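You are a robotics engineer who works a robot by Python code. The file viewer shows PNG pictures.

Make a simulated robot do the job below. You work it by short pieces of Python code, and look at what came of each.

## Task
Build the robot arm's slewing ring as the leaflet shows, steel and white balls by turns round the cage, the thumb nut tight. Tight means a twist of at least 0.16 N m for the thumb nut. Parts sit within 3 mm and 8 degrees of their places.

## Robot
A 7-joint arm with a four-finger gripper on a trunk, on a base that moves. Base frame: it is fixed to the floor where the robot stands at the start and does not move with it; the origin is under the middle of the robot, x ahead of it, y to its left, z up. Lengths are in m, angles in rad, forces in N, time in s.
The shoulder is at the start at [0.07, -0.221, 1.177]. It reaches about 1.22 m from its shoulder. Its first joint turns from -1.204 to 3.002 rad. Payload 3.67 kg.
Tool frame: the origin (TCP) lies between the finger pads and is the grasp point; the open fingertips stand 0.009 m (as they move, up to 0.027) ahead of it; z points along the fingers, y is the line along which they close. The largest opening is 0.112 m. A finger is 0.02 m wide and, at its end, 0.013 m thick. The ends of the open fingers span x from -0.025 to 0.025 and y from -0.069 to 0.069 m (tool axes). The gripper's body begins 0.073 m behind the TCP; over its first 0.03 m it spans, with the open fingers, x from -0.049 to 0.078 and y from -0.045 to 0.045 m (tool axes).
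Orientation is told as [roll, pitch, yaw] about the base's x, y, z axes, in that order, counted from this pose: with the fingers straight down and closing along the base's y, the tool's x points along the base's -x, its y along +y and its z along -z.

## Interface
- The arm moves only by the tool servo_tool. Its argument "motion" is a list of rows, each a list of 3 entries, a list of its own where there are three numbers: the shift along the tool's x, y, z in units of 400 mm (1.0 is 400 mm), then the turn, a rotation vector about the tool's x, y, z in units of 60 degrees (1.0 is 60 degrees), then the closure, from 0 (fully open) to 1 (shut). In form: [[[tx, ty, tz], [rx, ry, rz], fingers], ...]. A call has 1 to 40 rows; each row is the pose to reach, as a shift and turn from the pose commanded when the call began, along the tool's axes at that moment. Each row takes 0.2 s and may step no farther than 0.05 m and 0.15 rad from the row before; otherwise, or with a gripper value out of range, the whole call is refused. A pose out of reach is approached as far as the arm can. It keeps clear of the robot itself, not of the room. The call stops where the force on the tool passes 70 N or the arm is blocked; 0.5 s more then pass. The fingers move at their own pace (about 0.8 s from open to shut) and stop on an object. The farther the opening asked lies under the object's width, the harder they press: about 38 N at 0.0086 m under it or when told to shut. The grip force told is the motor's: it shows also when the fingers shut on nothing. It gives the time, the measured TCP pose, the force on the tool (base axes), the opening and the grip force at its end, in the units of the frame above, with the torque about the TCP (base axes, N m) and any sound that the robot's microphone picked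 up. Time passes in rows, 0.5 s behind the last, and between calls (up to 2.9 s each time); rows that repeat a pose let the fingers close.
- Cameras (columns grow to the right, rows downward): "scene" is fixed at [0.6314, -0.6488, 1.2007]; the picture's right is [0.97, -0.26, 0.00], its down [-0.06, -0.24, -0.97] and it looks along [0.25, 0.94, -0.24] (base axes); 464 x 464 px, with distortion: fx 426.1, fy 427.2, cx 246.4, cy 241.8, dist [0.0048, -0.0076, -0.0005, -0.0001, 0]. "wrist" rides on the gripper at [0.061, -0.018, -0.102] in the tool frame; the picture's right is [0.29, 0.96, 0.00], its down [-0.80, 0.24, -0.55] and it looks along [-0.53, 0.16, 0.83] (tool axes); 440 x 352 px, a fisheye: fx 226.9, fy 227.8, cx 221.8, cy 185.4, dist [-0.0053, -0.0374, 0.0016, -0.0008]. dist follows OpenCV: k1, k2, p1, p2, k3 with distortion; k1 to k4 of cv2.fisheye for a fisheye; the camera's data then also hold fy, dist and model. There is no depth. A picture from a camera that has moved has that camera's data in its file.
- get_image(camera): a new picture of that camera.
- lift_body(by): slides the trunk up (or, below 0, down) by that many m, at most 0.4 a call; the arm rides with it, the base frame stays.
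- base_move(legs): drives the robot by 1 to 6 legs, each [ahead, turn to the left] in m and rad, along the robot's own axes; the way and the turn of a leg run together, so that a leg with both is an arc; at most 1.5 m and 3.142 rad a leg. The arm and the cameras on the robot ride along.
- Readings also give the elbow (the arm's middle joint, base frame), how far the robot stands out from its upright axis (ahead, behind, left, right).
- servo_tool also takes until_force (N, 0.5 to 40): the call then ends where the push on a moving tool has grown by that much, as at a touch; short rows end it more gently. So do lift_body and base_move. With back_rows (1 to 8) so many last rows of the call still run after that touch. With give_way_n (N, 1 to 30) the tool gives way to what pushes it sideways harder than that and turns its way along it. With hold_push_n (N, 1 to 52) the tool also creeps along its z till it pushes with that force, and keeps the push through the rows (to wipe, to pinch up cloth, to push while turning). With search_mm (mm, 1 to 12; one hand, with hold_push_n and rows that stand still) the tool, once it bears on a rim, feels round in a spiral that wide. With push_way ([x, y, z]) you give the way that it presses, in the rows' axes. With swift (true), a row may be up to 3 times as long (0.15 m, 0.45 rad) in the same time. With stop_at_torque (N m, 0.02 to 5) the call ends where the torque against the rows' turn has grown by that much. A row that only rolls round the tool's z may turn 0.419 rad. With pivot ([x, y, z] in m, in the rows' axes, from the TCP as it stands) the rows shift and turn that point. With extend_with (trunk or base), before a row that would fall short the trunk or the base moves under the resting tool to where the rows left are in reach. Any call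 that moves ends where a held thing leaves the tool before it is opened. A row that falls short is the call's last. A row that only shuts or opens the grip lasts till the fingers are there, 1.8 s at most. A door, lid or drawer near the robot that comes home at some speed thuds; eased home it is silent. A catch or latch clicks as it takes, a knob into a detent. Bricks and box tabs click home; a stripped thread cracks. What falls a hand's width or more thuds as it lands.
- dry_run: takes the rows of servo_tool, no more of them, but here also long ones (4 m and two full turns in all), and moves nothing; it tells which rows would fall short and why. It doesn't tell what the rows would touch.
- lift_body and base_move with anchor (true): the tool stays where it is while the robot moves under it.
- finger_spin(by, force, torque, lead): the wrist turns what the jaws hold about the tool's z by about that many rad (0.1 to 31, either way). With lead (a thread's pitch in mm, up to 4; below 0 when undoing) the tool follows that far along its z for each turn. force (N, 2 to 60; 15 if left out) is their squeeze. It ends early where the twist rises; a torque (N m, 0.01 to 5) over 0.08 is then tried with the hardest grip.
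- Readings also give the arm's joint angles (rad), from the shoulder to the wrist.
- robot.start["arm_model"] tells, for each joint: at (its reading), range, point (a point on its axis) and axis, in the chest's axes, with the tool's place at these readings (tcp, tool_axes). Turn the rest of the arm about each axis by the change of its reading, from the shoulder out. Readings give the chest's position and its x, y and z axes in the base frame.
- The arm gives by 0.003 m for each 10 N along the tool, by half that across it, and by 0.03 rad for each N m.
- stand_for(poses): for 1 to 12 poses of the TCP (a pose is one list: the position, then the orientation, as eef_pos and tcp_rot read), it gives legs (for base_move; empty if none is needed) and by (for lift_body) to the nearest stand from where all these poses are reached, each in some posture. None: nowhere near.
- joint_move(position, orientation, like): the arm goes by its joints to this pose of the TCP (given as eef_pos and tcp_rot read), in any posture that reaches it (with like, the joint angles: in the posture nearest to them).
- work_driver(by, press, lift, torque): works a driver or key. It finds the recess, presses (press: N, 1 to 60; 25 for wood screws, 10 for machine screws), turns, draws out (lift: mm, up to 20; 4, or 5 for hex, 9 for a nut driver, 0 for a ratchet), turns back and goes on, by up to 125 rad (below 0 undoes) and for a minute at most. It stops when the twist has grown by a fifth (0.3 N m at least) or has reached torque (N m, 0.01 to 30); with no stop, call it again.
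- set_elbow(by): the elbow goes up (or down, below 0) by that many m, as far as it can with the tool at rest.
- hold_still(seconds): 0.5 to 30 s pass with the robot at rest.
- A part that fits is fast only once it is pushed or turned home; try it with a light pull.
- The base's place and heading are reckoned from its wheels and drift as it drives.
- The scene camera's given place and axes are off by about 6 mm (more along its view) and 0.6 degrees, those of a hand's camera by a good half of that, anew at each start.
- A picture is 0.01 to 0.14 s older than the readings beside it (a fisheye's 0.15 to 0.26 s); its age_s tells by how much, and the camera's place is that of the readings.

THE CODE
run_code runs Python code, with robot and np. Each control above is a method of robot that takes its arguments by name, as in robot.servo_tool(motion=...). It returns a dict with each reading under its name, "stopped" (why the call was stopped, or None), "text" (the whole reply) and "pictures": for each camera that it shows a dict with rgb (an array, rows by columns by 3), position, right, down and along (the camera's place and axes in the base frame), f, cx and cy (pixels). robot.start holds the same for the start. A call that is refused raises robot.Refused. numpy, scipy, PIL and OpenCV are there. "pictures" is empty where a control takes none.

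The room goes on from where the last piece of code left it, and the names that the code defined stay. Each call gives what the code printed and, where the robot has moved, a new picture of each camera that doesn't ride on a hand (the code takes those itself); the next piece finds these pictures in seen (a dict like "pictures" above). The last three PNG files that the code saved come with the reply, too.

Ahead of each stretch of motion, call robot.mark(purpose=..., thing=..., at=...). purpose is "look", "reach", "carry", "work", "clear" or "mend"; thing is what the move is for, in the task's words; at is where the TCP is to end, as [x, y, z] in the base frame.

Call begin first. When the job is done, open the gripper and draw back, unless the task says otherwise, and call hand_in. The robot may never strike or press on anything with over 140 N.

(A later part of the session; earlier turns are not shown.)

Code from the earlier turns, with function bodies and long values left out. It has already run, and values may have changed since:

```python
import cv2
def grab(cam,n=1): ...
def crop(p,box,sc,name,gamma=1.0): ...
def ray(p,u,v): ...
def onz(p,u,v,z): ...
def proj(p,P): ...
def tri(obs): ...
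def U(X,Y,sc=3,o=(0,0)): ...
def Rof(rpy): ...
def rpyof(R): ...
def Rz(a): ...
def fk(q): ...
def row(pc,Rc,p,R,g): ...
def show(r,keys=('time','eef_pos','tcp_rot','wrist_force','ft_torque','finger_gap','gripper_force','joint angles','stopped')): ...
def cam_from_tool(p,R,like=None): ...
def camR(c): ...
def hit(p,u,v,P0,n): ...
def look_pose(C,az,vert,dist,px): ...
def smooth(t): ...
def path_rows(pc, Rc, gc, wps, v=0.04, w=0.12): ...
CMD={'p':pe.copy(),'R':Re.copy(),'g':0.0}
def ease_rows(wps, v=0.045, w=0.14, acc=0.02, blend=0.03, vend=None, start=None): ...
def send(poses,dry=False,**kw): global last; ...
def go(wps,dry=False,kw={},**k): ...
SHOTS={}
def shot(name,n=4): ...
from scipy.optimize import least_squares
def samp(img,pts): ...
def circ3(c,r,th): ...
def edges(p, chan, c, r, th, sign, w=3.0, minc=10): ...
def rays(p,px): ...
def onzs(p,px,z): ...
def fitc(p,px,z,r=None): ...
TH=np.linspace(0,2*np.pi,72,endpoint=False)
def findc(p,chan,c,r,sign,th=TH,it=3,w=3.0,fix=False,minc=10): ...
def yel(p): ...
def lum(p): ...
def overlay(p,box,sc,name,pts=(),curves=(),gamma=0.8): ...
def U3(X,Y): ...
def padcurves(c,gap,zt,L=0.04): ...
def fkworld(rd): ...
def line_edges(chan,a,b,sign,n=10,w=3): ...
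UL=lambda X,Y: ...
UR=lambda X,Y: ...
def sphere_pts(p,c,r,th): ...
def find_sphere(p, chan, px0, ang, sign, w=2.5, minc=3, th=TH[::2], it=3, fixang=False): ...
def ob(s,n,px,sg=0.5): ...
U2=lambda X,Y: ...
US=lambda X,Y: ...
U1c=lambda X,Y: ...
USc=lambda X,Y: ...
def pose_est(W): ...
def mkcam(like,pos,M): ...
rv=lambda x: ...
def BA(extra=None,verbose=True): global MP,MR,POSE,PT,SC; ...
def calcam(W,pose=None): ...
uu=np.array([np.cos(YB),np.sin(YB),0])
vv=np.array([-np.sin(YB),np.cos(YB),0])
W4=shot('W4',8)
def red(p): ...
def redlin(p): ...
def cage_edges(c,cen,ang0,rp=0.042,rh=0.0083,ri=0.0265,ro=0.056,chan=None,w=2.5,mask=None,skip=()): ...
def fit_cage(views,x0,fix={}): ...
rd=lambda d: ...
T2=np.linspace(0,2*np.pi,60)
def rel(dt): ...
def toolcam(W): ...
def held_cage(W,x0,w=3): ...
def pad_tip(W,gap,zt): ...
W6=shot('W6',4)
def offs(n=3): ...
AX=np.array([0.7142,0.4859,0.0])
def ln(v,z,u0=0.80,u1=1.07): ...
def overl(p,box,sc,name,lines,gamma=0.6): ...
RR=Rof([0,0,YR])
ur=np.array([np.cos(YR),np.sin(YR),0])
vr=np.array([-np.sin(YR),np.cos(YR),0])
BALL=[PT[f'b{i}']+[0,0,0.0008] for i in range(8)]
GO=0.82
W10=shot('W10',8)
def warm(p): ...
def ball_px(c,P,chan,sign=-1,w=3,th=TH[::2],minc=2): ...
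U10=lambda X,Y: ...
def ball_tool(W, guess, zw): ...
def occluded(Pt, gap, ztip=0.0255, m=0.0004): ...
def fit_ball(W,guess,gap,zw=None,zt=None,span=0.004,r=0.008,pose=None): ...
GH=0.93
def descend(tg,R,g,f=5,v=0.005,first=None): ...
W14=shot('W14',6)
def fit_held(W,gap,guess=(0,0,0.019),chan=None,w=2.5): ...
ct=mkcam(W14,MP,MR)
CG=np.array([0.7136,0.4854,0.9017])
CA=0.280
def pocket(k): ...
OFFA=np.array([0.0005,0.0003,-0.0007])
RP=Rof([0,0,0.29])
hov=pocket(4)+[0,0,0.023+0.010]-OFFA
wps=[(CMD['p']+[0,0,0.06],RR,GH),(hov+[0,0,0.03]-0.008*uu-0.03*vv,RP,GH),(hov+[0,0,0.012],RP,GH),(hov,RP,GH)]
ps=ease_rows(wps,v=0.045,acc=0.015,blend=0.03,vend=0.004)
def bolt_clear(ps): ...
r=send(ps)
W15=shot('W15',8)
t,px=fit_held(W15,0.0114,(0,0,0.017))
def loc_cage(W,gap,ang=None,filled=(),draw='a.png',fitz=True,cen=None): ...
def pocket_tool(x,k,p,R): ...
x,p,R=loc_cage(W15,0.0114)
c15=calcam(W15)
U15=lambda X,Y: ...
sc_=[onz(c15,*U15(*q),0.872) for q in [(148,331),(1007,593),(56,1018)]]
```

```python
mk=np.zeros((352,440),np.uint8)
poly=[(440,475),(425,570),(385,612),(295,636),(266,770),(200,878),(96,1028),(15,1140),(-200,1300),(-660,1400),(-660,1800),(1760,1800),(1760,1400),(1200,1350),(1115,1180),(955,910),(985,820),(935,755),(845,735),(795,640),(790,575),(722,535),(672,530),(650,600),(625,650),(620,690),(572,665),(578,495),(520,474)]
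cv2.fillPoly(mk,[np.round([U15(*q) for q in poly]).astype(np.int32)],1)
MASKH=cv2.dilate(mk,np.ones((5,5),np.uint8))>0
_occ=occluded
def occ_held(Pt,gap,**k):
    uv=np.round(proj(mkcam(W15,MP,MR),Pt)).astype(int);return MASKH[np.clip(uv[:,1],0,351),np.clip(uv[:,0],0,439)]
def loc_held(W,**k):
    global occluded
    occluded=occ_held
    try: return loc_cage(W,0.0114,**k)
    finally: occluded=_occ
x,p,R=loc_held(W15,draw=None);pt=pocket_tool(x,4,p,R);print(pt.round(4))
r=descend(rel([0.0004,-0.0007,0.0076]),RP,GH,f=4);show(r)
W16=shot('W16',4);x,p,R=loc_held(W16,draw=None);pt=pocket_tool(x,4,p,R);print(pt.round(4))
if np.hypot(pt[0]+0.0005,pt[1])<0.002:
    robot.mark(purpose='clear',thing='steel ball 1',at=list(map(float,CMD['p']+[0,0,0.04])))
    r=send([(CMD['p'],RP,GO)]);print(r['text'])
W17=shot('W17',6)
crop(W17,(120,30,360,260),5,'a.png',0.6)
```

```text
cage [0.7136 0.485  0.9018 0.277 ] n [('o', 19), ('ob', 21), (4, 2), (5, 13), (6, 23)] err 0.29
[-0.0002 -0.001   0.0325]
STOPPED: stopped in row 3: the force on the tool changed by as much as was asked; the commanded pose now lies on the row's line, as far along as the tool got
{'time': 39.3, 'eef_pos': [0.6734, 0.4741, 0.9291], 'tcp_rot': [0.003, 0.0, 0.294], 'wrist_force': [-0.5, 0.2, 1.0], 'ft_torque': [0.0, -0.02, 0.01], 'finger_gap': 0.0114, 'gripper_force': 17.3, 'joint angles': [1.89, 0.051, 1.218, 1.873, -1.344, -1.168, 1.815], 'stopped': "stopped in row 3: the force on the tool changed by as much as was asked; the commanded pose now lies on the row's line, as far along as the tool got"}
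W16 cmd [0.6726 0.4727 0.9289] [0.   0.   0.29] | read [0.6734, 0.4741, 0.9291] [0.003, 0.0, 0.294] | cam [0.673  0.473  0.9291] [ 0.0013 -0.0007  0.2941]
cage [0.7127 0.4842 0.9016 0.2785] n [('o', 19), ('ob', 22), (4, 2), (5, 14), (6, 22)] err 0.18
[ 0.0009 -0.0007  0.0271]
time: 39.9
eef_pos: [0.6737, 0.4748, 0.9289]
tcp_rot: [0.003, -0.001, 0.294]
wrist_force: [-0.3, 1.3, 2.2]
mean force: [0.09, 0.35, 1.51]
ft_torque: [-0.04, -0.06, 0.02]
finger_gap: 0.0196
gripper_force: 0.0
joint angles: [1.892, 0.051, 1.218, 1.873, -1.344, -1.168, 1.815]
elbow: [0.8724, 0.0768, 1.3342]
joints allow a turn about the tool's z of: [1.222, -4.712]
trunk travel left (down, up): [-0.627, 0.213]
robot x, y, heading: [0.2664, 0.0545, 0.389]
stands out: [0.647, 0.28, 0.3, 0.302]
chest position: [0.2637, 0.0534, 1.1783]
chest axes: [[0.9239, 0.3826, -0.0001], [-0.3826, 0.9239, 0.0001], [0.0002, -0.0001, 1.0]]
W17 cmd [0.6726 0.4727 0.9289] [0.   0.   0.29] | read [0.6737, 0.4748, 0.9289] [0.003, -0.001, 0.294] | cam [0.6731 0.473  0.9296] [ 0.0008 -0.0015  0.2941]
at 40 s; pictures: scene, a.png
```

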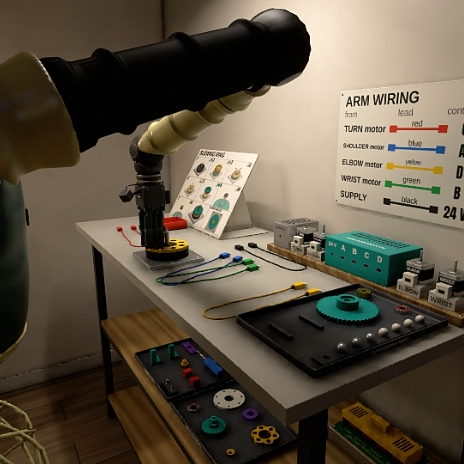

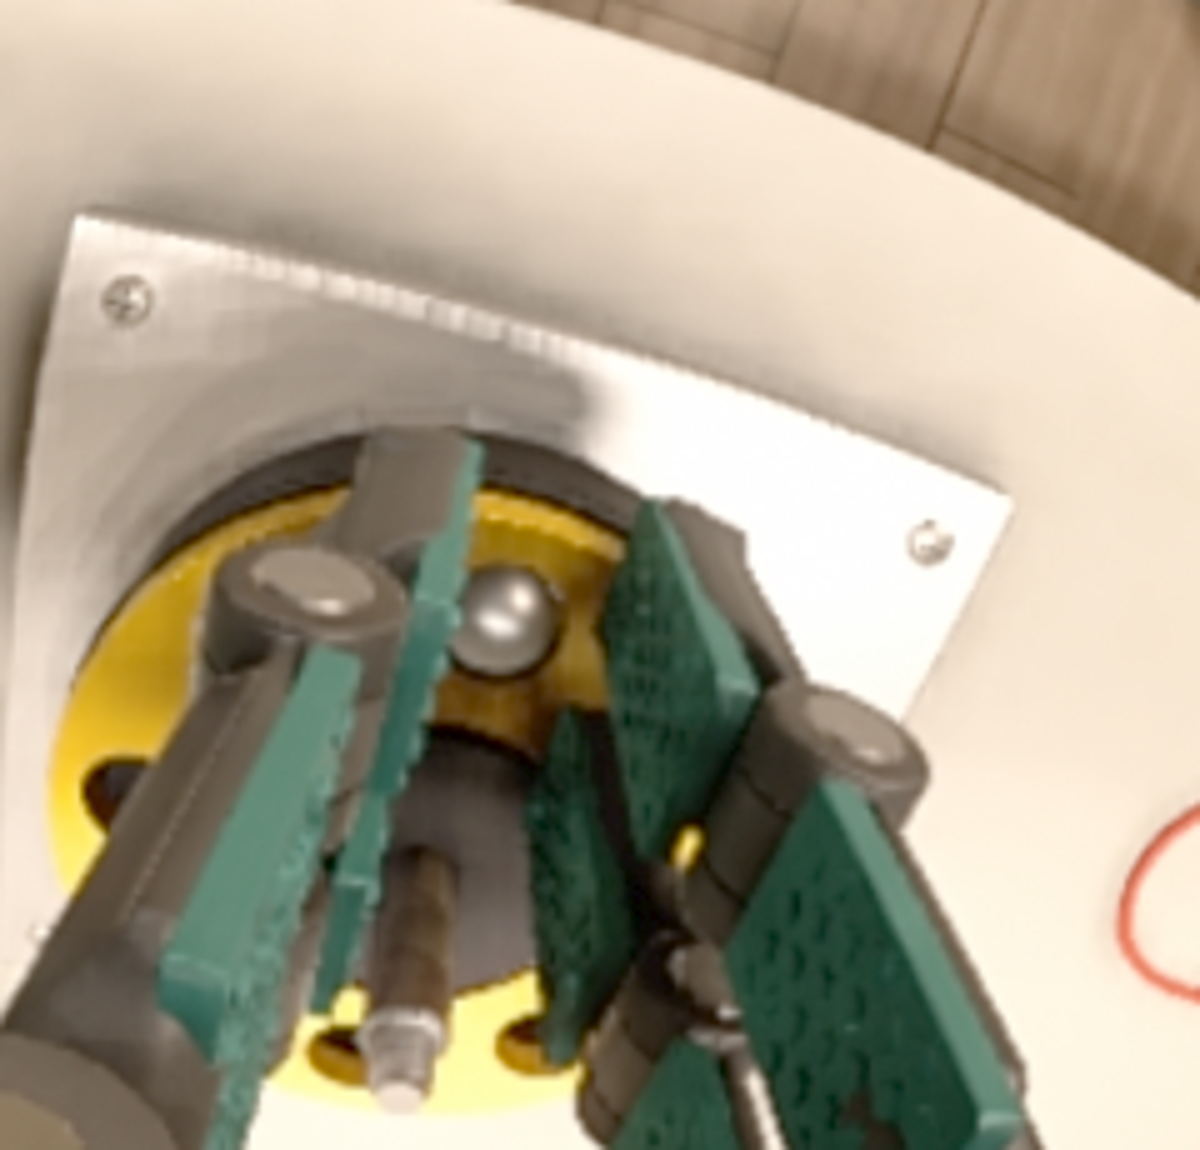

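```python
BALL=[np.array([0.8950,-0.1183,0.8755])+0.032*i*ur for i in range(8)]
OFFB=np.array([0.0012,0.0001,-0.0010])
def bolt_clear(ps,start=True):
    m=1;ps=[(CMD['p'],CMD['R'],CMD['g'])]+list(ps)
    for i in range(len(ps)-1):
        for t in np.linspace(0,1,8):
            p=ps[i][0]*(1-t)+ps[i+1][0]*t;R=ps[i+1][1] if t>0.5 else ps[i][1];g=0.112*(1-ps[i][2])
            q=R.T@(np.array([AX[0],AX[1],0.944])-p)
            dx=max(abs(q[0])-0.026,0);dy=max(abs(q[1])-(g/2+0.014),0);dz=max(q[2]-0.027,0)
            m=min(m,np.hypot(max(np.hypot(dx,dy)-0.006,0),dz))
    return m
def approach(ps_main,end,n=(0.010,0.004,0.0)):
    return ps_main
def travel(up,end,R,g,ztop,down=0.022):
    # lift, arc over, and come down straight onto `end`
    a=CMD['p'].copy();a[2]=up;b=end.copy();b[2]=ztop
    ps=ease_rows([(a,CMD['R'],CMD['g']),(b,R,g),(end,R,g)],v=0.046,acc=0.013,blend=0.024,vend=0.003)
    return ps
NB={}
def to_ball(i,name,up=0.965):
    end=BALL[i]+[0,0,0.038]+0.0003*vr-0.0003*ur-OFFB
    ps=travel(up,end,RR,GO,0.962);cl=bolt_clear(ps);print('rows',len(ps),'bolt clearance',round(cl,4));assert cl>0.006
    robot.mark(purpose='reach',thing=name,at=list(map(float,BALL[i]+[0,0,0.0225])))
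    r=send(ps);show(r,('time','eef_pos','wrist_force','finger_gap','stopped'));assert not r['stopped']
    W=shot(f'hb{i}',6);t,px=fit_ball(W,[0,0],r['finger_gap'],zw=BALL[i][2],span=0.003);print('ball in tool',t.round(4))
    overlay(mkcam(W,MP,MR),(170,95,300,260),6,'a.png',pts=[px],gamma=0.5);return t
t=to_ball(1,'steel ball 2')
```

```text
rows 20 bolt clearance 0.0089
{'time': 44.1, 'eef_pos': [0.9245, -0.1076, 0.9141], 'wrist_force': [0.6, -0.3, -0.6], 'finger_gap': 0.0196, 'stopped': None}
hb1 cmd [ 0.924  -0.1088  0.9145] [0.     0.     0.2977] | read [0.9245, -0.1076, 0.9141] [0.003, 0.0, 0.294] | cam [ 0.9246 -0.1083  0.9145] [0.0024 0.0003 0.2938]
ball in tool [-0.0017 -0.0019  0.0388]
at 44 s; pictures: scene, a.png
```

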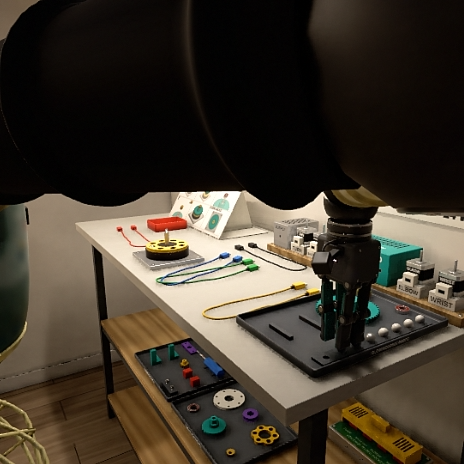

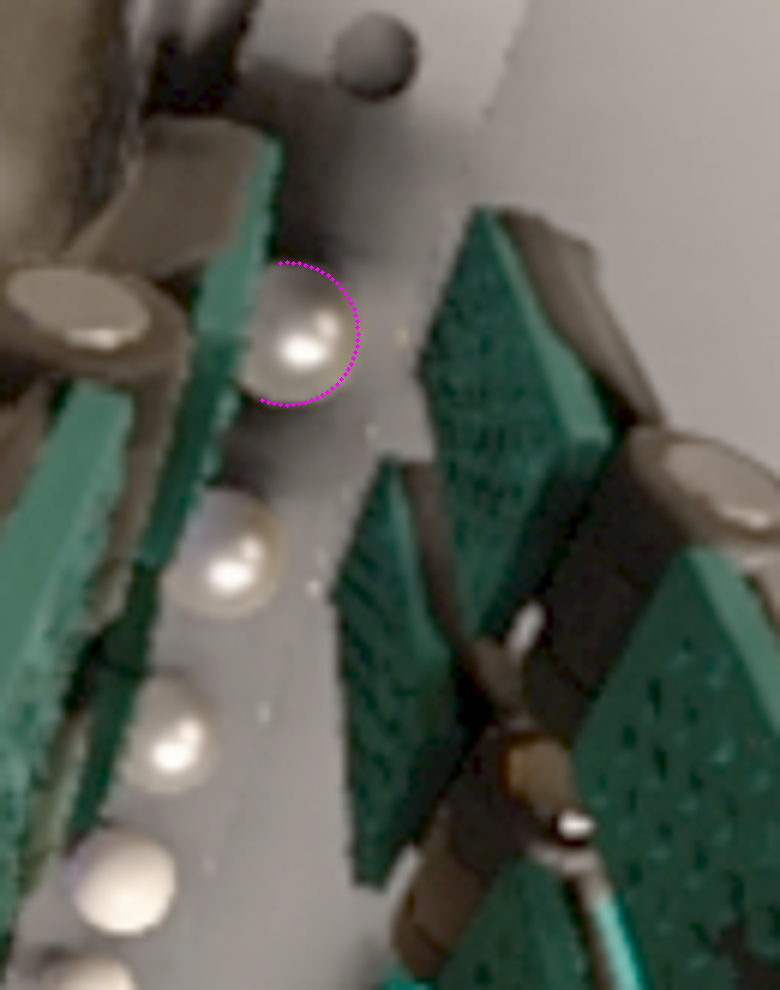

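```python
def take(t,k=(1,1)):
    cx=np.clip(t[0]+0.0001,-0.004,0.004)*k[0];cy=np.clip(t[1]+0.0004,-0.004,0.004)*k[1];dz=t[2]-0.0225
    r=descend(rel([cx,cy,dz]),RR,GO,f=5,v=0.006,first=rel([cx,cy,0.005]));show(r,('time','eef_pos','wrist_force','stopped'))
    zt=np.array(r['eef_pos'])[2]
    if r['stopped'] and zt>0.8995: print('stopped high');return False
    r=send([(CMD['p'],RR,GH)]);show(r,('time','wrist_force','finger_gap','gripper_force'))
    return 0.009<r['finger_gap']<0.0145 and r['gripper_force']>8
FILLED=[4]
def to_pocket(k,yaw,name,ztop=0.985,zh=0.040):
    Rk=Rof([0,0,yaw]);end=pocket(k)+[0,0,zh]-OFFA
    ps=travel(0.955,end,Rk,GH,ztop);cl=bolt_clear(ps);print('rows',len(ps),'bolt clearance',round(cl,4));assert cl>0.006
    robot.mark(purpose='carry',thing=name,at=list(map(float,pocket(k)+[0,0,0.029])))
    r=send(ps);show(r,('time','eef_pos','wrist_force','finger_gap','gripper_force','joint angles','stopped'));assert not r['stopped']
    W=shot(f'hp{k}',6);hb,px=fit_held(W,r['finger_gap'],(0,0,0.019))
    x,p,R=loc_held(W,filled=FILLED,draw='b.png');pt=pocket_tool(x,k,p,R);print('pocket in tool',pt.round(4));return pt
ok=take(np.array([-0.0015,-0.0016,0.0388]));print(ok)
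if ok: pt=to_pocket(6,0.29,'steel ball 2',ztop=0.975)
```

```text
{'time': 45.5, 'eef_pos': [0.927, -0.1089, 0.8971], 'wrist_force': [-0.3, 0.5, -0.3], 'stopped': None}
{'time': 46.1, 'wrist_force': [0.7, 0.6, 0.1], 'finger_gap': 0.0118, 'gripper_force': 13.6}
True
rows 20 bolt clearance 0.0185
{'time': 50.6, 'eef_pos': [0.726, 0.4463, 0.9415], 'wrist_force': [-0.2, 0.2, -0.5], 'finger_gap': 0.0118, 'gripper_force': 13.8, 'joint angles': [1.916, 0.141, 1.196, 1.878, -1.319, -1.173, 1.724], 'stopped': None}
hp6 cmd [0.7247 0.4447 0.9424] [0.   0.   0.29] | read [0.726, 0.4463, 0.9415] [0.001, 0.002, 0.287] | cam [0.7261 0.4461 0.9415] [0.0022 0.0021 0.2839]
on y=0: [-0.0007  0.      0.0202] on x=0: [ 0.     -0.0002  0.0189] by size: [-0.     -0.0002  0.0191] e 0.16 23
cage [0.7139 0.4852 0.9008 0.2751] n [('o', 46), ('ob', 29), (1, 7), (2, 36), (3, 36), (5, 32), (6, 5)] err 0.41
pocket in tool [ 0.0011 -0.0015  0.0412]
at 51 s; pictures: scene, b.png
```

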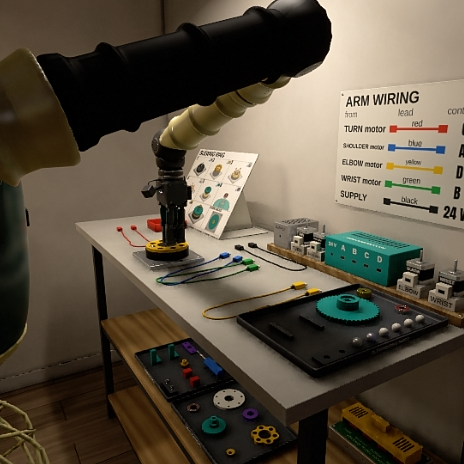

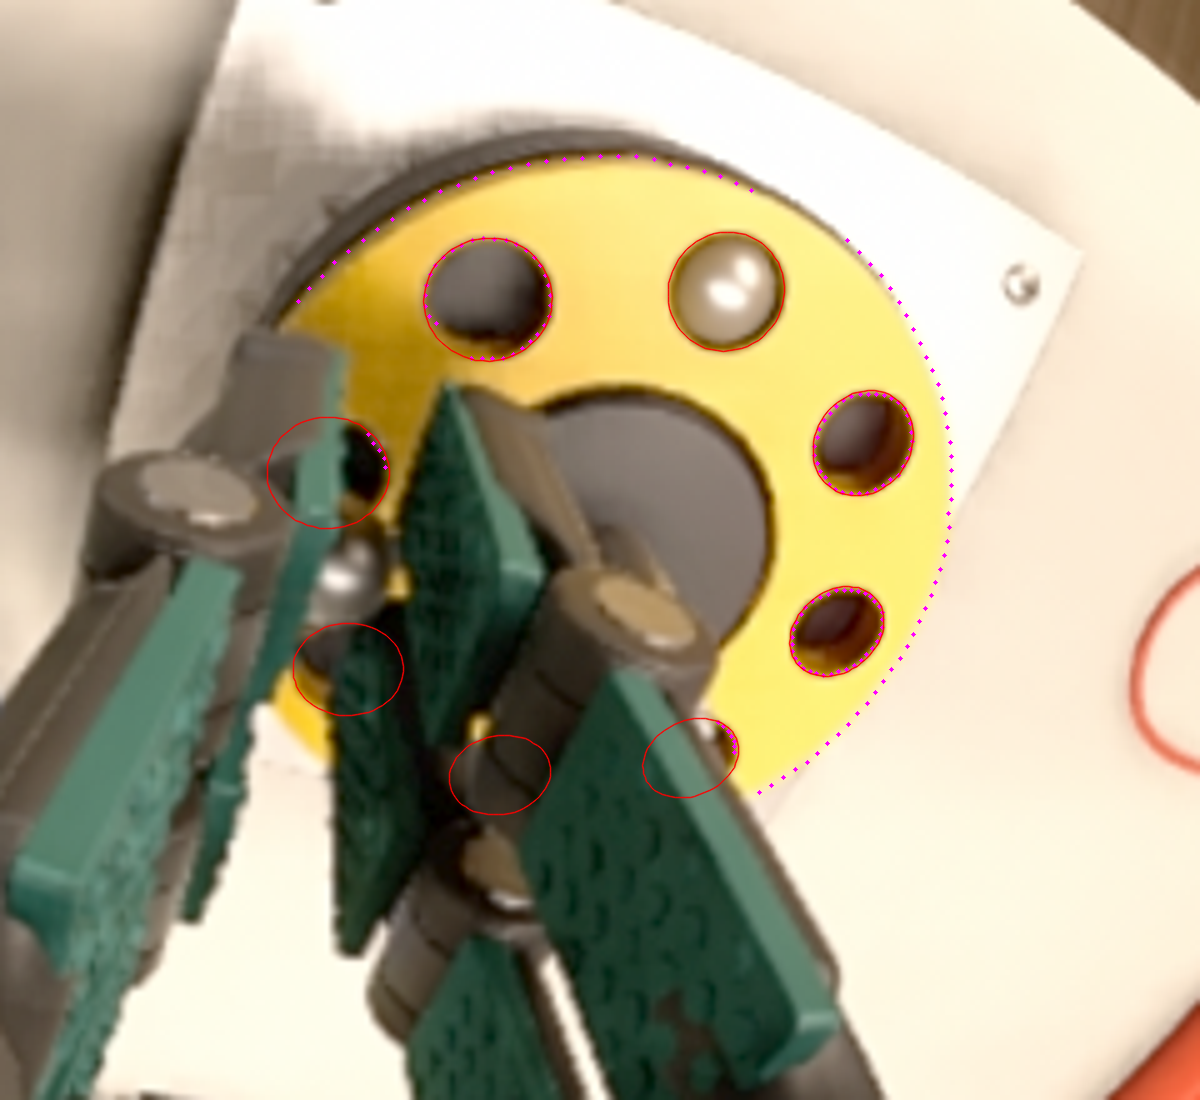

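```python
def drop(pt,k,name,zs=0.0292,g=GO):
    R=CMD['R'].copy();cx,cy=pt[0]+0.0003,pt[1];assert np.hypot(cx,cy)<0.005
    dz=min(pt[2],pose_est(SHOTS[f'hp{k}'])[0][2]-CG[2])-zs
    r=descend(rel([cx,cy,dz]),R,GH,f=4,v=0.006,first=rel([cx,cy,0.004]));show(r,('time','eef_pos','wrist_force','stopped'))
    W=shot(f'dp{k}',4);x,p,R_=loc_held(W,filled=FILLED,draw=None);q=pocket_tool(x,k,p,R_);print('pocket in tool',q.round(4))
    if np.hypot(q[0]+0.0003,q[1])>0.0025 or q[2]>0.034: print('not released');return False
    robot.mark(purpose='clear',thing=name,at=list(map(float,CMD['p']+[0,0,0.04])))
    r=send([(CMD['p'],R,g)]);show(r,('time','wrist_force','finger_gap'));print([l for l in r['text'].split('\n') if 'sound' in l])
    W=shot(f'rp{k}',4);crop(W,(130,50,350,250),4.5,'c.png',0.6);FILLED.append(k)
    tb,_=fit_ball(W,q[:2],r['finger_gap'],zt=q[2]+0.003,span=0.002);print('ball after',tb.round(4))
    return True
if drop(pt,6,'steel ball 2'): t=to_ball(2,'steel ball 3')
```

```text
{'time': 51.7, 'eef_pos': [0.7255, 0.4443, 0.9296], 'wrist_force': [-0.8, 0.4, -1.0], 'stopped': None}
dp6 cmd [0.7238 0.4429 0.9313] [0.   0.   0.29] | read [0.7255, 0.4443, 0.9296] [0.001, 0.004, 0.287] | cam [0.724  0.4433 0.9303] [0.0021 0.003  0.2853]
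cage [0.7138 0.4852 0.9002 0.2826] n [('o', 45), ('ob', 28), (1, 5), (2, 36), (3, 36), (5, 26)] err 0.42
pocket in tool [-0.0008  0.0004  0.0305]
{'time': 52.6, 'wrist_force': [0.1, -0.6, -0.7], 'finger_gap': 0.0199}
[]
rp6 cmd [0.7238 0.4429 0.9313] [0.   0.   0.29] | read [0.7247, 0.4437, 0.9314] [0.001, 0.004, 0.287] | cam [0.7253 0.4428 0.9322] [0.0027 0.0004 0.2856]
ball after [-0.0008 -0.      0.0335]
rows 19 bolt clearance 0.0139
{'time': 56.7, 'eef_pos': [0.9567, -0.1008, 0.9129], 'wrist_force': [-1.3, 0.4, 0.2], 'finger_gap': 0.0199, 'stopped': None}
hb2 cmd [ 0.9546 -0.0994  0.9145] [0.     0.     0.2977] | read [0.9567, -0.1008, 0.9129] [0.002, 0.001, 0.298] | cam [ 0.9556 -0.0999  0.9122] [0.0018 0.0014 0.2955]
ball in tool [-0.0023 -0.001   0.0372]
at 57 s; pictures: scene, c.png, a.png
```

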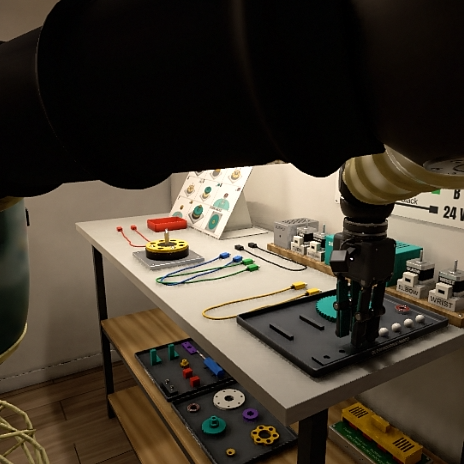

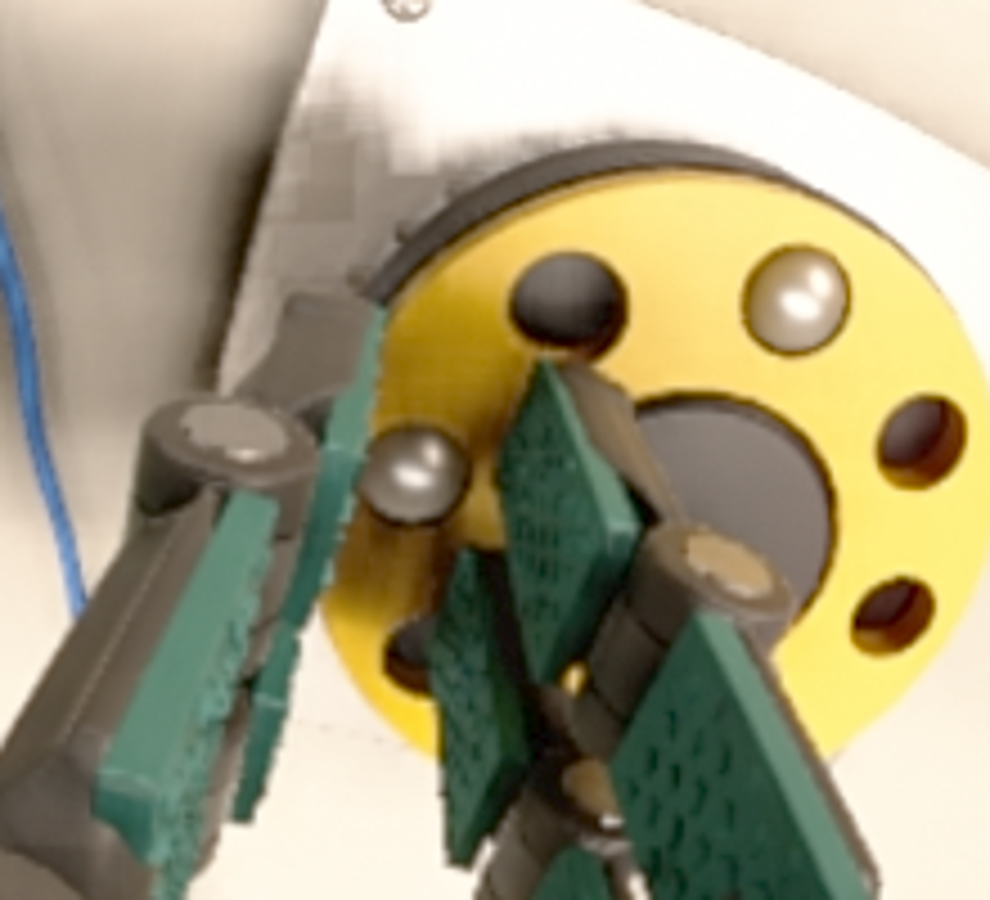

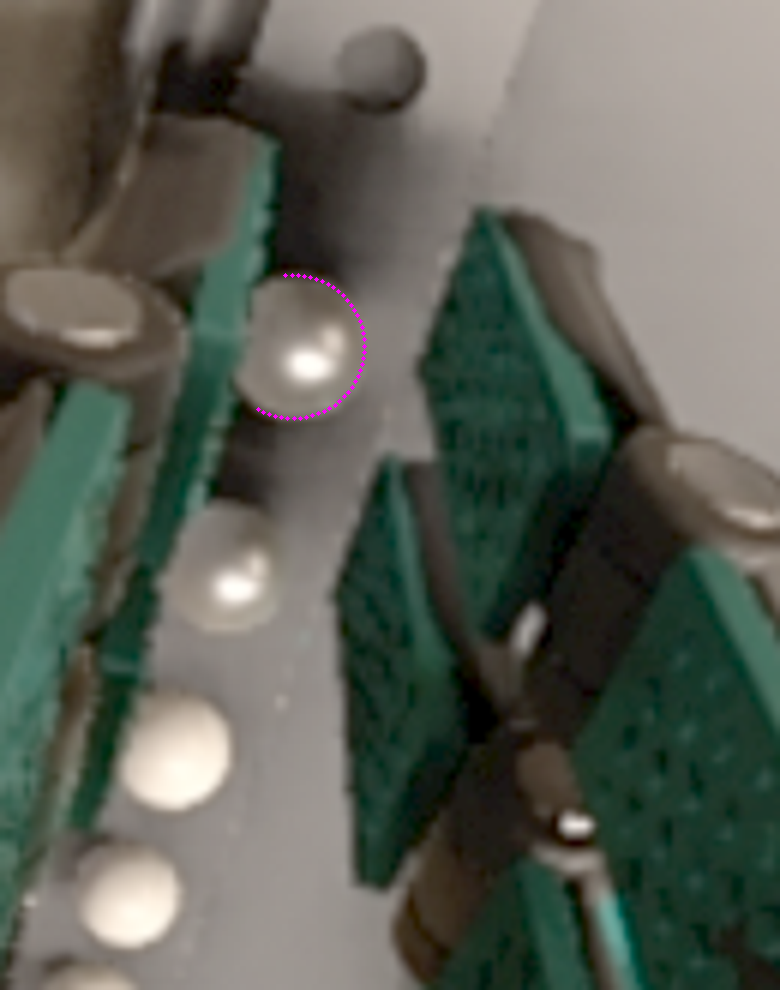

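```python
ok=take(np.array([-0.0016,-0.0011,0.0375]));print(ok)
if ok: pt=to_pocket(0,0.29,'steel ball 3',ztop=0.975)
```

```text
{'time': 57.9, 'eef_pos': [0.9585, -0.0989, 0.8981], 'wrist_force': [1.4, -0.4, 0.9], 'stopped': None}
{'time': 58.6, 'wrist_force': [-1.0, 1.1, 1.5], 'finger_gap': 0.012, 'gripper_force': 16.5}
True
rows 20 bolt clearance 0.0087
{'time': 63.6, 'eef_pos': [0.7541, 0.4972, 0.9406], 'wrist_force': [-1.1, -0.9, -0.3], 'finger_gap': 0.012, 'gripper_force': 14.7, 'joint angles': [1.888, 0.077, 1.201, 1.721, -1.288, -1.194, 1.635], 'stopped': None}
hp0 cmd [0.7535 0.4967 0.9424] [0.   0.   0.29] | read [0.7541, 0.4972, 0.9406] [0.002, 0.0, 0.288] | cam [0.7536 0.4967 0.9424] [ 0.0042 -0.0006  0.2871]
on y=0: [-0.0016  0.      0.023 ] on x=0: [ 0.     -0.0005  0.02  ] by size: [ 0.0005 -0.0007  0.019 ] e 0.33 24
cage [0.7127 0.4833 0.9011 0.279 ] n [('o', 103), (0, 5), (1, 16), (2, 36), (3, 36), (5, 36), (7, 34)] err 0.23
pocket in tool [ 0.0012 -0.0016  0.0409]
at 64 s; pictures: scene, b.png
```

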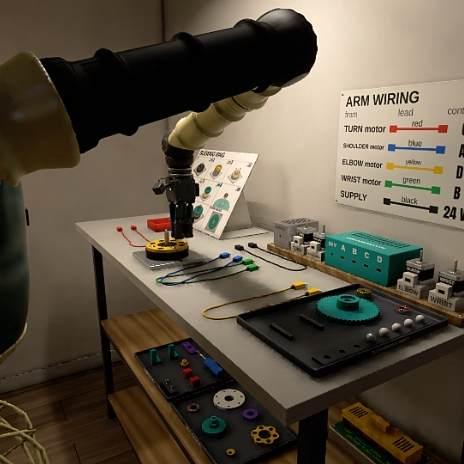

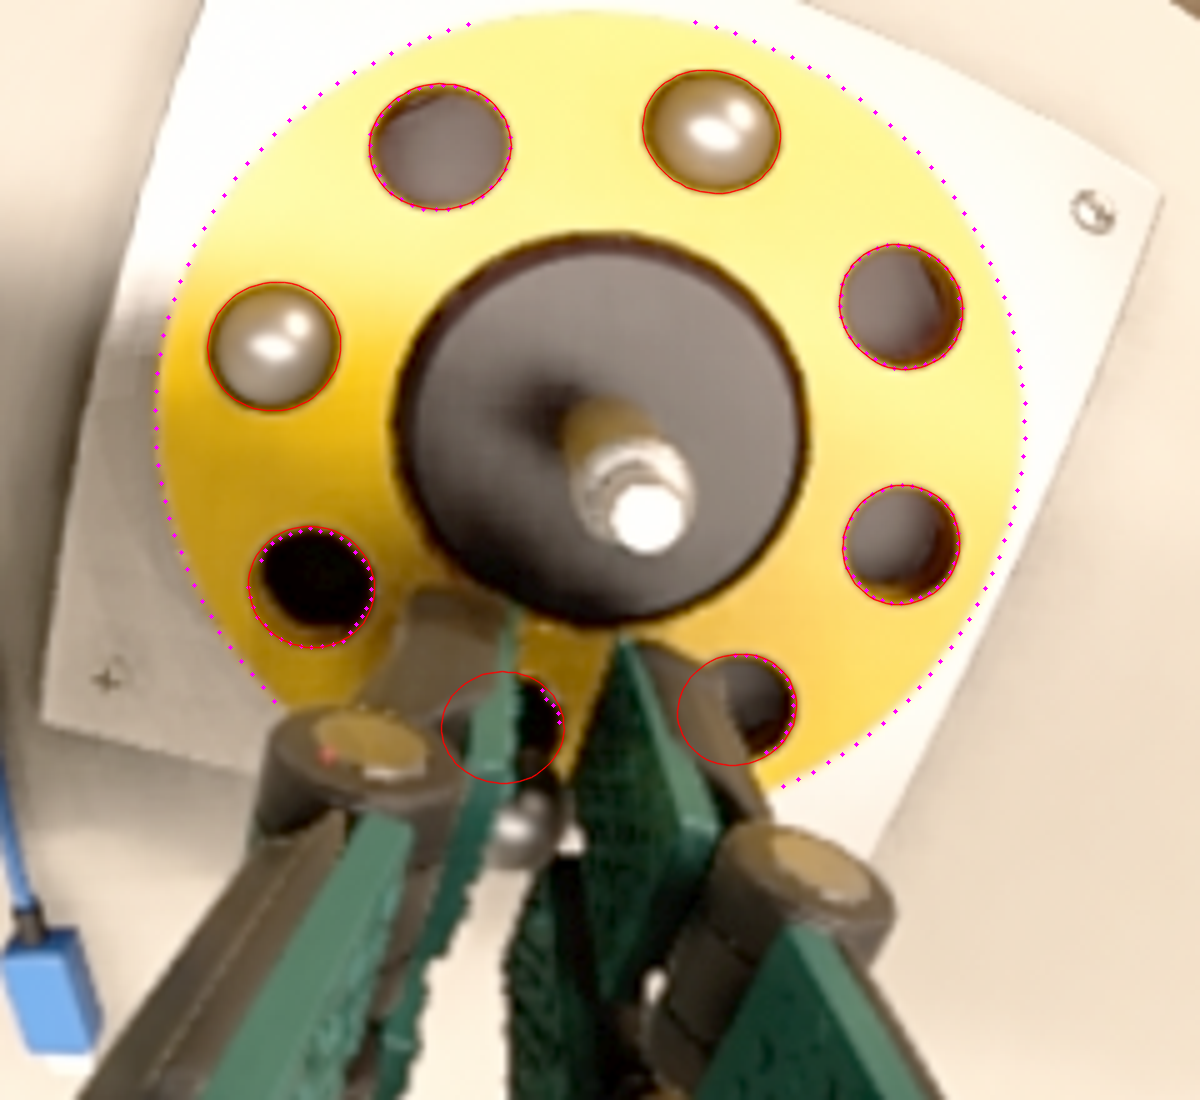

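```python
BALL=[b+0.001*ur+[0,0,0.001]-0.0005*vr for b in BALL]
if drop(pt*[0.7,0.8,1],0,'steel ball 3'): t=to_ball(3,'steel ball 4',up=0.975)
```

```text
{'time': 64.7, 'eef_pos': [0.7523, 0.4954, 0.9303], 'wrist_force': [-0.2, 0.7, -0.4], 'stopped': None}
dp0 cmd [0.7527 0.4952 0.9313] [0.   0.   0.29] | read [0.7523, 0.4954, 0.9303] [0.002, 0.0, 0.288] | cam [0.752  0.4954 0.9317] [0.0049 0.0005 0.2862]
cage [0.7121 0.4845 0.9001 0.2792] n [('o', 99), (0, 1), (1, 17), (2, 36), (3, 36), (5, 36), (7, 32)] err 0.25
pocket in tool [-0.0007  0.0005  0.0314]
{'time': 65.3, 'wrist_force': [0.0, -0.6, 0.3], 'finger_gap': 0.0205}
[]
rp0 cmd [0.7527 0.4952 0.9313] [0.   0.   0.29] | read [0.7526, 0.4953, 0.9301] [0.002, 0.0, 0.288] | cam [0.7521 0.4953 0.9315] [0.0051 0.0006 0.2862]
ball after [-0.0026 -0.0003  0.0344]
rows 21 bolt clearance 0.0076
{'time': 70.1, 'eef_pos': [0.9866, -0.0909, 0.9147], 'wrist_force': [0.9, -1.2, -0.1], 'finger_gap': 0.0205, 'stopped': None}
hb3 cmd [ 0.9863 -0.0902  0.9155] [0.     0.     0.2977] | read [0.9866, -0.0909, 0.9147] [0.003, 0.001, 0.299] | cam [ 0.9883 -0.0925  0.9149] [ 0.0014 -0.0007  0.2969]
ball in tool [-0.0026  0.0004  0.0389]
at 70 s; pictures: scene, c.png, a.png
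```

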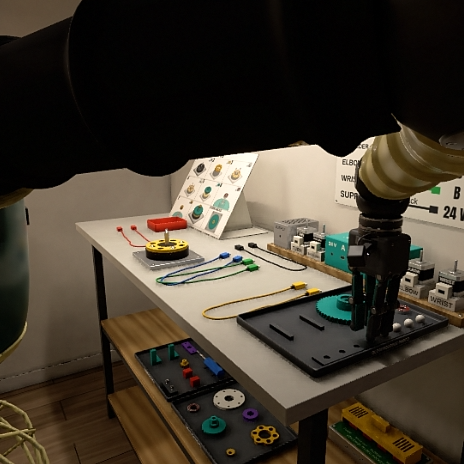

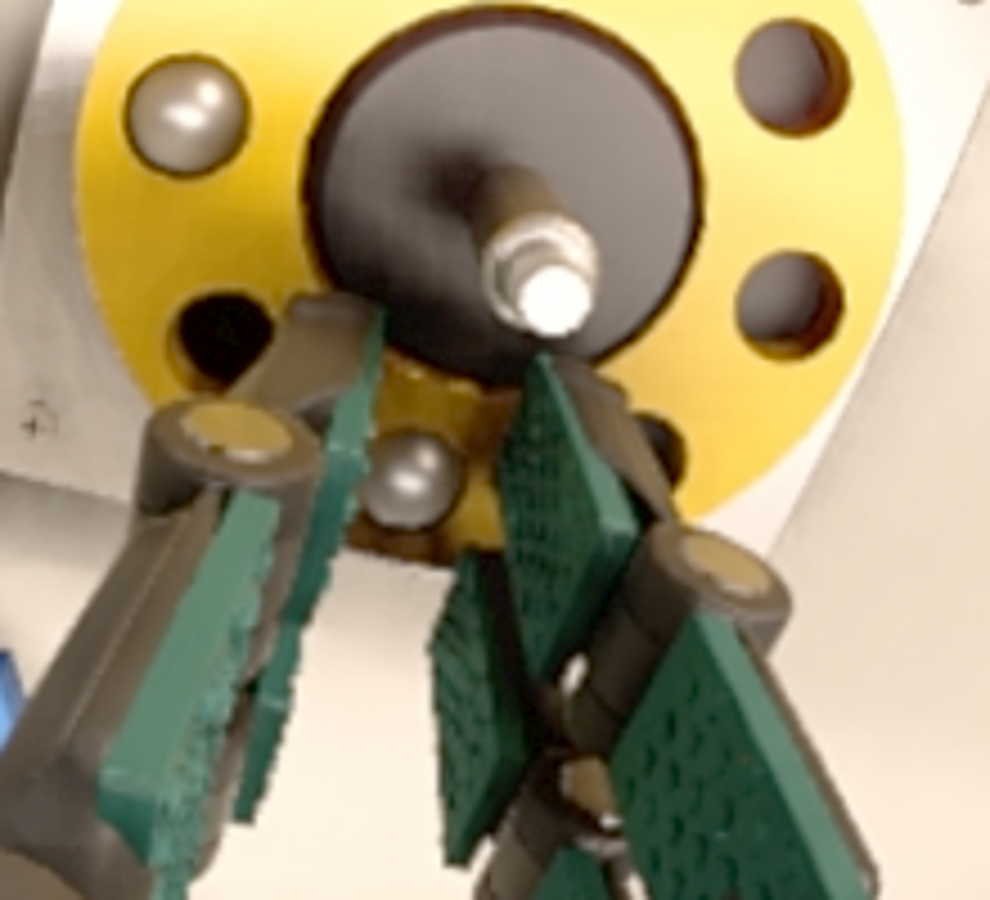

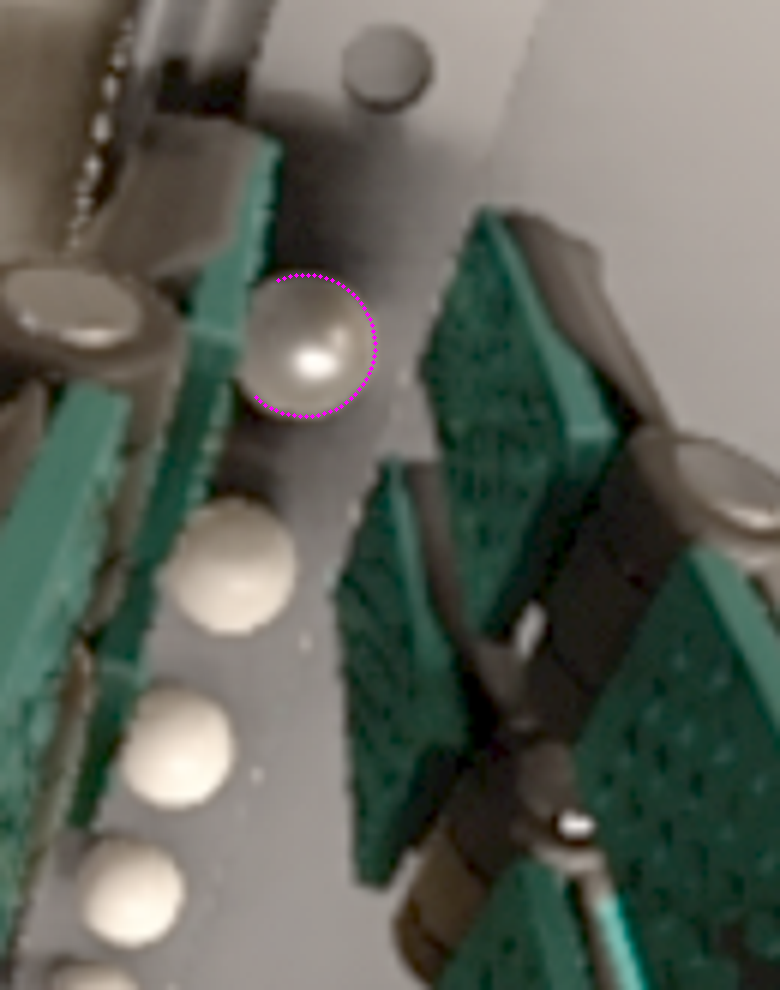

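```python
ok=take(np.array([-0.0019,0.0002,0.0395]));print(ok)
OFFA=np.array([0.0012,0.0012,-0.0007])
if ok: pt=to_pocket(2,0.29,'steel ball 4',ztop=0.987)
```

```text
{'time': 71.6, 'eef_pos': [0.99, -0.0895, 0.8969], 'wrist_force': [0.3, 0.1, 1.3], 'stopped': None}
{'time': 72.7, 'wrist_force': [0.1, 0.2, -0.7], 'finger_gap': 0.0121, 'gripper_force': 16.2}
True
rows 22 bolt clearance 0.0127
{'time': 77.4, 'eef_pos': [0.7021, 0.5246, 0.9402], 'wrist_force': [-0.4, 0.3, 0.0], 'finger_gap': 0.0121, 'gripper_force': 15.7, 'joint angles': [1.899, -0.009, 1.215, 1.717, -1.278, -1.183, 1.712], 'stopped': None}
hp2 cmd [0.7008 0.5246 0.9424] [0.   0.   0.29] | read [0.7021, 0.5246, 0.9402] [0.002, -0.002, 0.29] | cam [0.7025 0.523  0.9416] [ 0.0028 -0.0017  0.289 ]
on y=0: [-0.0003  0.      0.0196] on x=0: [ 0.     -0.0001  0.0189] by size: [-0.0001 -0.0001  0.0192] e 0.17 24
cage [0.714  0.4847 0.9    0.2809] n [('o', 69), ('ob', 23), (2, 3), (3, 26), (5, 35), (7, 36)] err 0.3
pocket in tool [-0.0003  0.0007  0.0411]
at 77 s; pictures: scene, b.png
```

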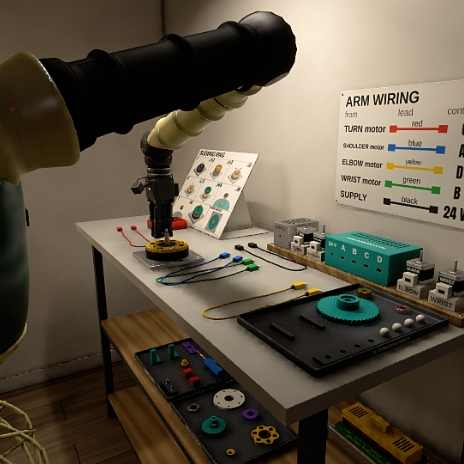

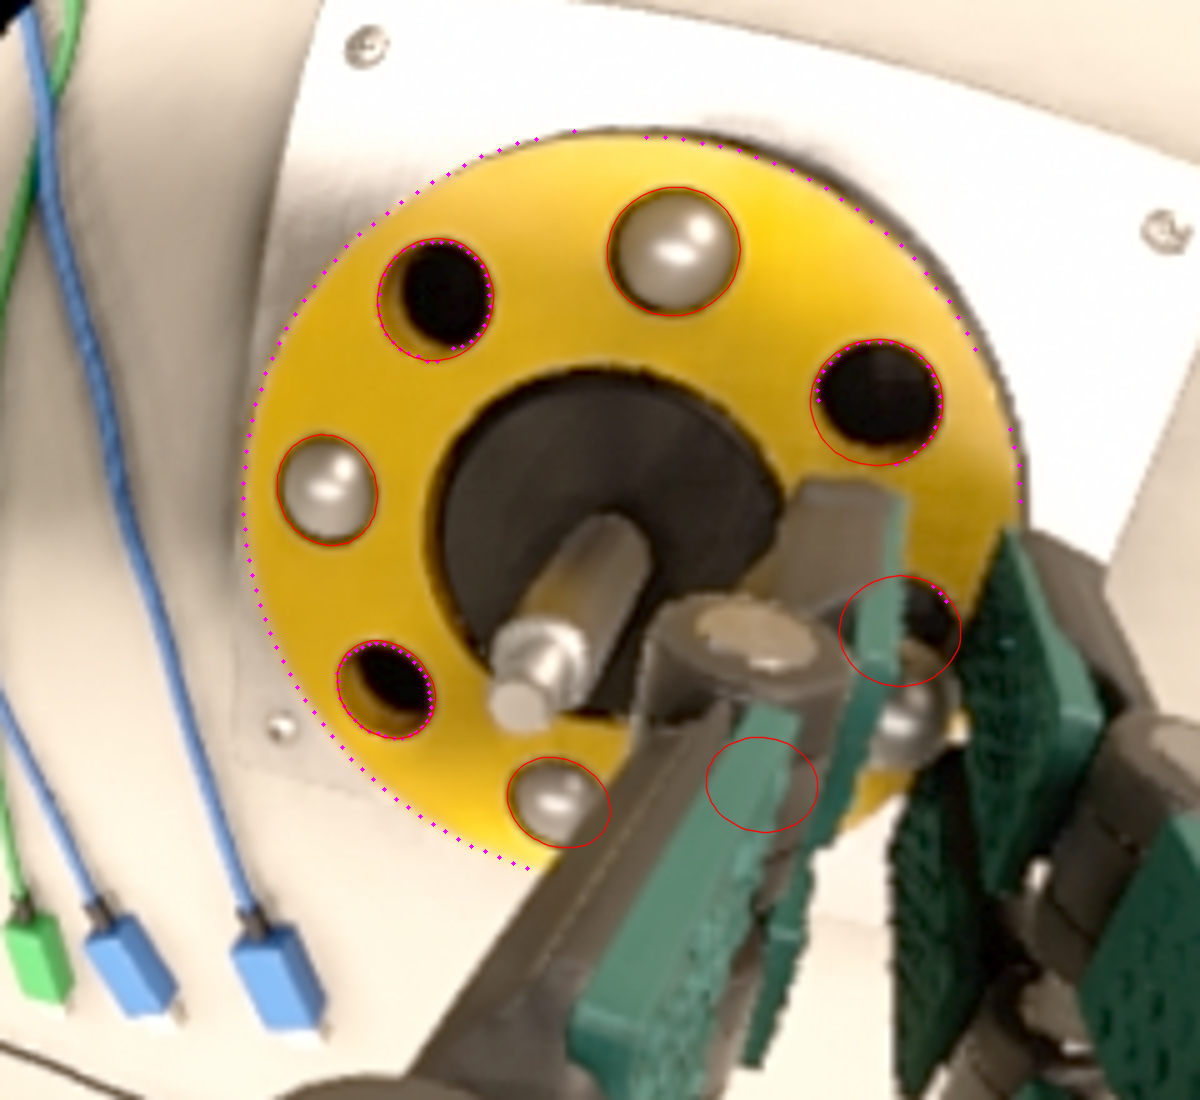

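```python
if drop(pt,2,'steel ball 4'):
    BALL=[b+0.0012*ur for b in BALL]
    t=to_ball(4,'white ball 1',up=0.988)
```

```text
{'time': 78.3, 'eef_pos': [0.7024, 0.5243, 0.9318], 'wrist_force': [0.1, 0.3, -0.7], 'stopped': None}
dp2 cmd [0.7006 0.5252 0.9322] [0.   0.   0.29] | read [0.7024, 0.5243, 0.9318] [0.002, -0.002, 0.29] | cam [0.7014 0.5232 0.9304] [ 0.0015 -0.0007  0.2869]
cage [0.7137 0.4843 0.8988 0.2799] n [('o', 68), ('ob', 22), (2, 1), (3, 23), (5, 36), (7, 36)] err 0.28
pocket in tool [-0.0004  0.0004  0.0325]
{'time': 78.9, 'wrist_force': [0.7, -0.4, 0.1], 'finger_gap': 0.0201}
[]
rp2 cmd [0.7006 0.5252 0.9322] [0.   0.   0.29] | read [0.7021, 0.5245, 0.9316] [0.002, -0.002, 0.29] | cam [0.7011 0.5234 0.9302] [ 0.0013 -0.0006  0.287 ]
ball after [-0.0019 -0.0002  0.0355]
rows 22 bolt clearance 0.0067
{'time': 83.7, 'eef_pos': [1.0184, -0.0809, 0.9167], 'wrist_force': [-0.1, -0.1, -0.2], 'finger_gap': 0.0201, 'stopped': None}
hb4 cmd [ 1.018  -0.0805  0.9155] [0.     0.     0.2977] | read [1.0184, -0.0809, 0.9167] [0.0, 0.005, 0.299] | cam [ 1.0184 -0.0828  0.9153] [2.000e-04 2.500e-03 2.972e-01]
ball in tool [-0.0027 -0.0007  0.0391]
at 84 s; pictures: scene, c.png, a.png
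```

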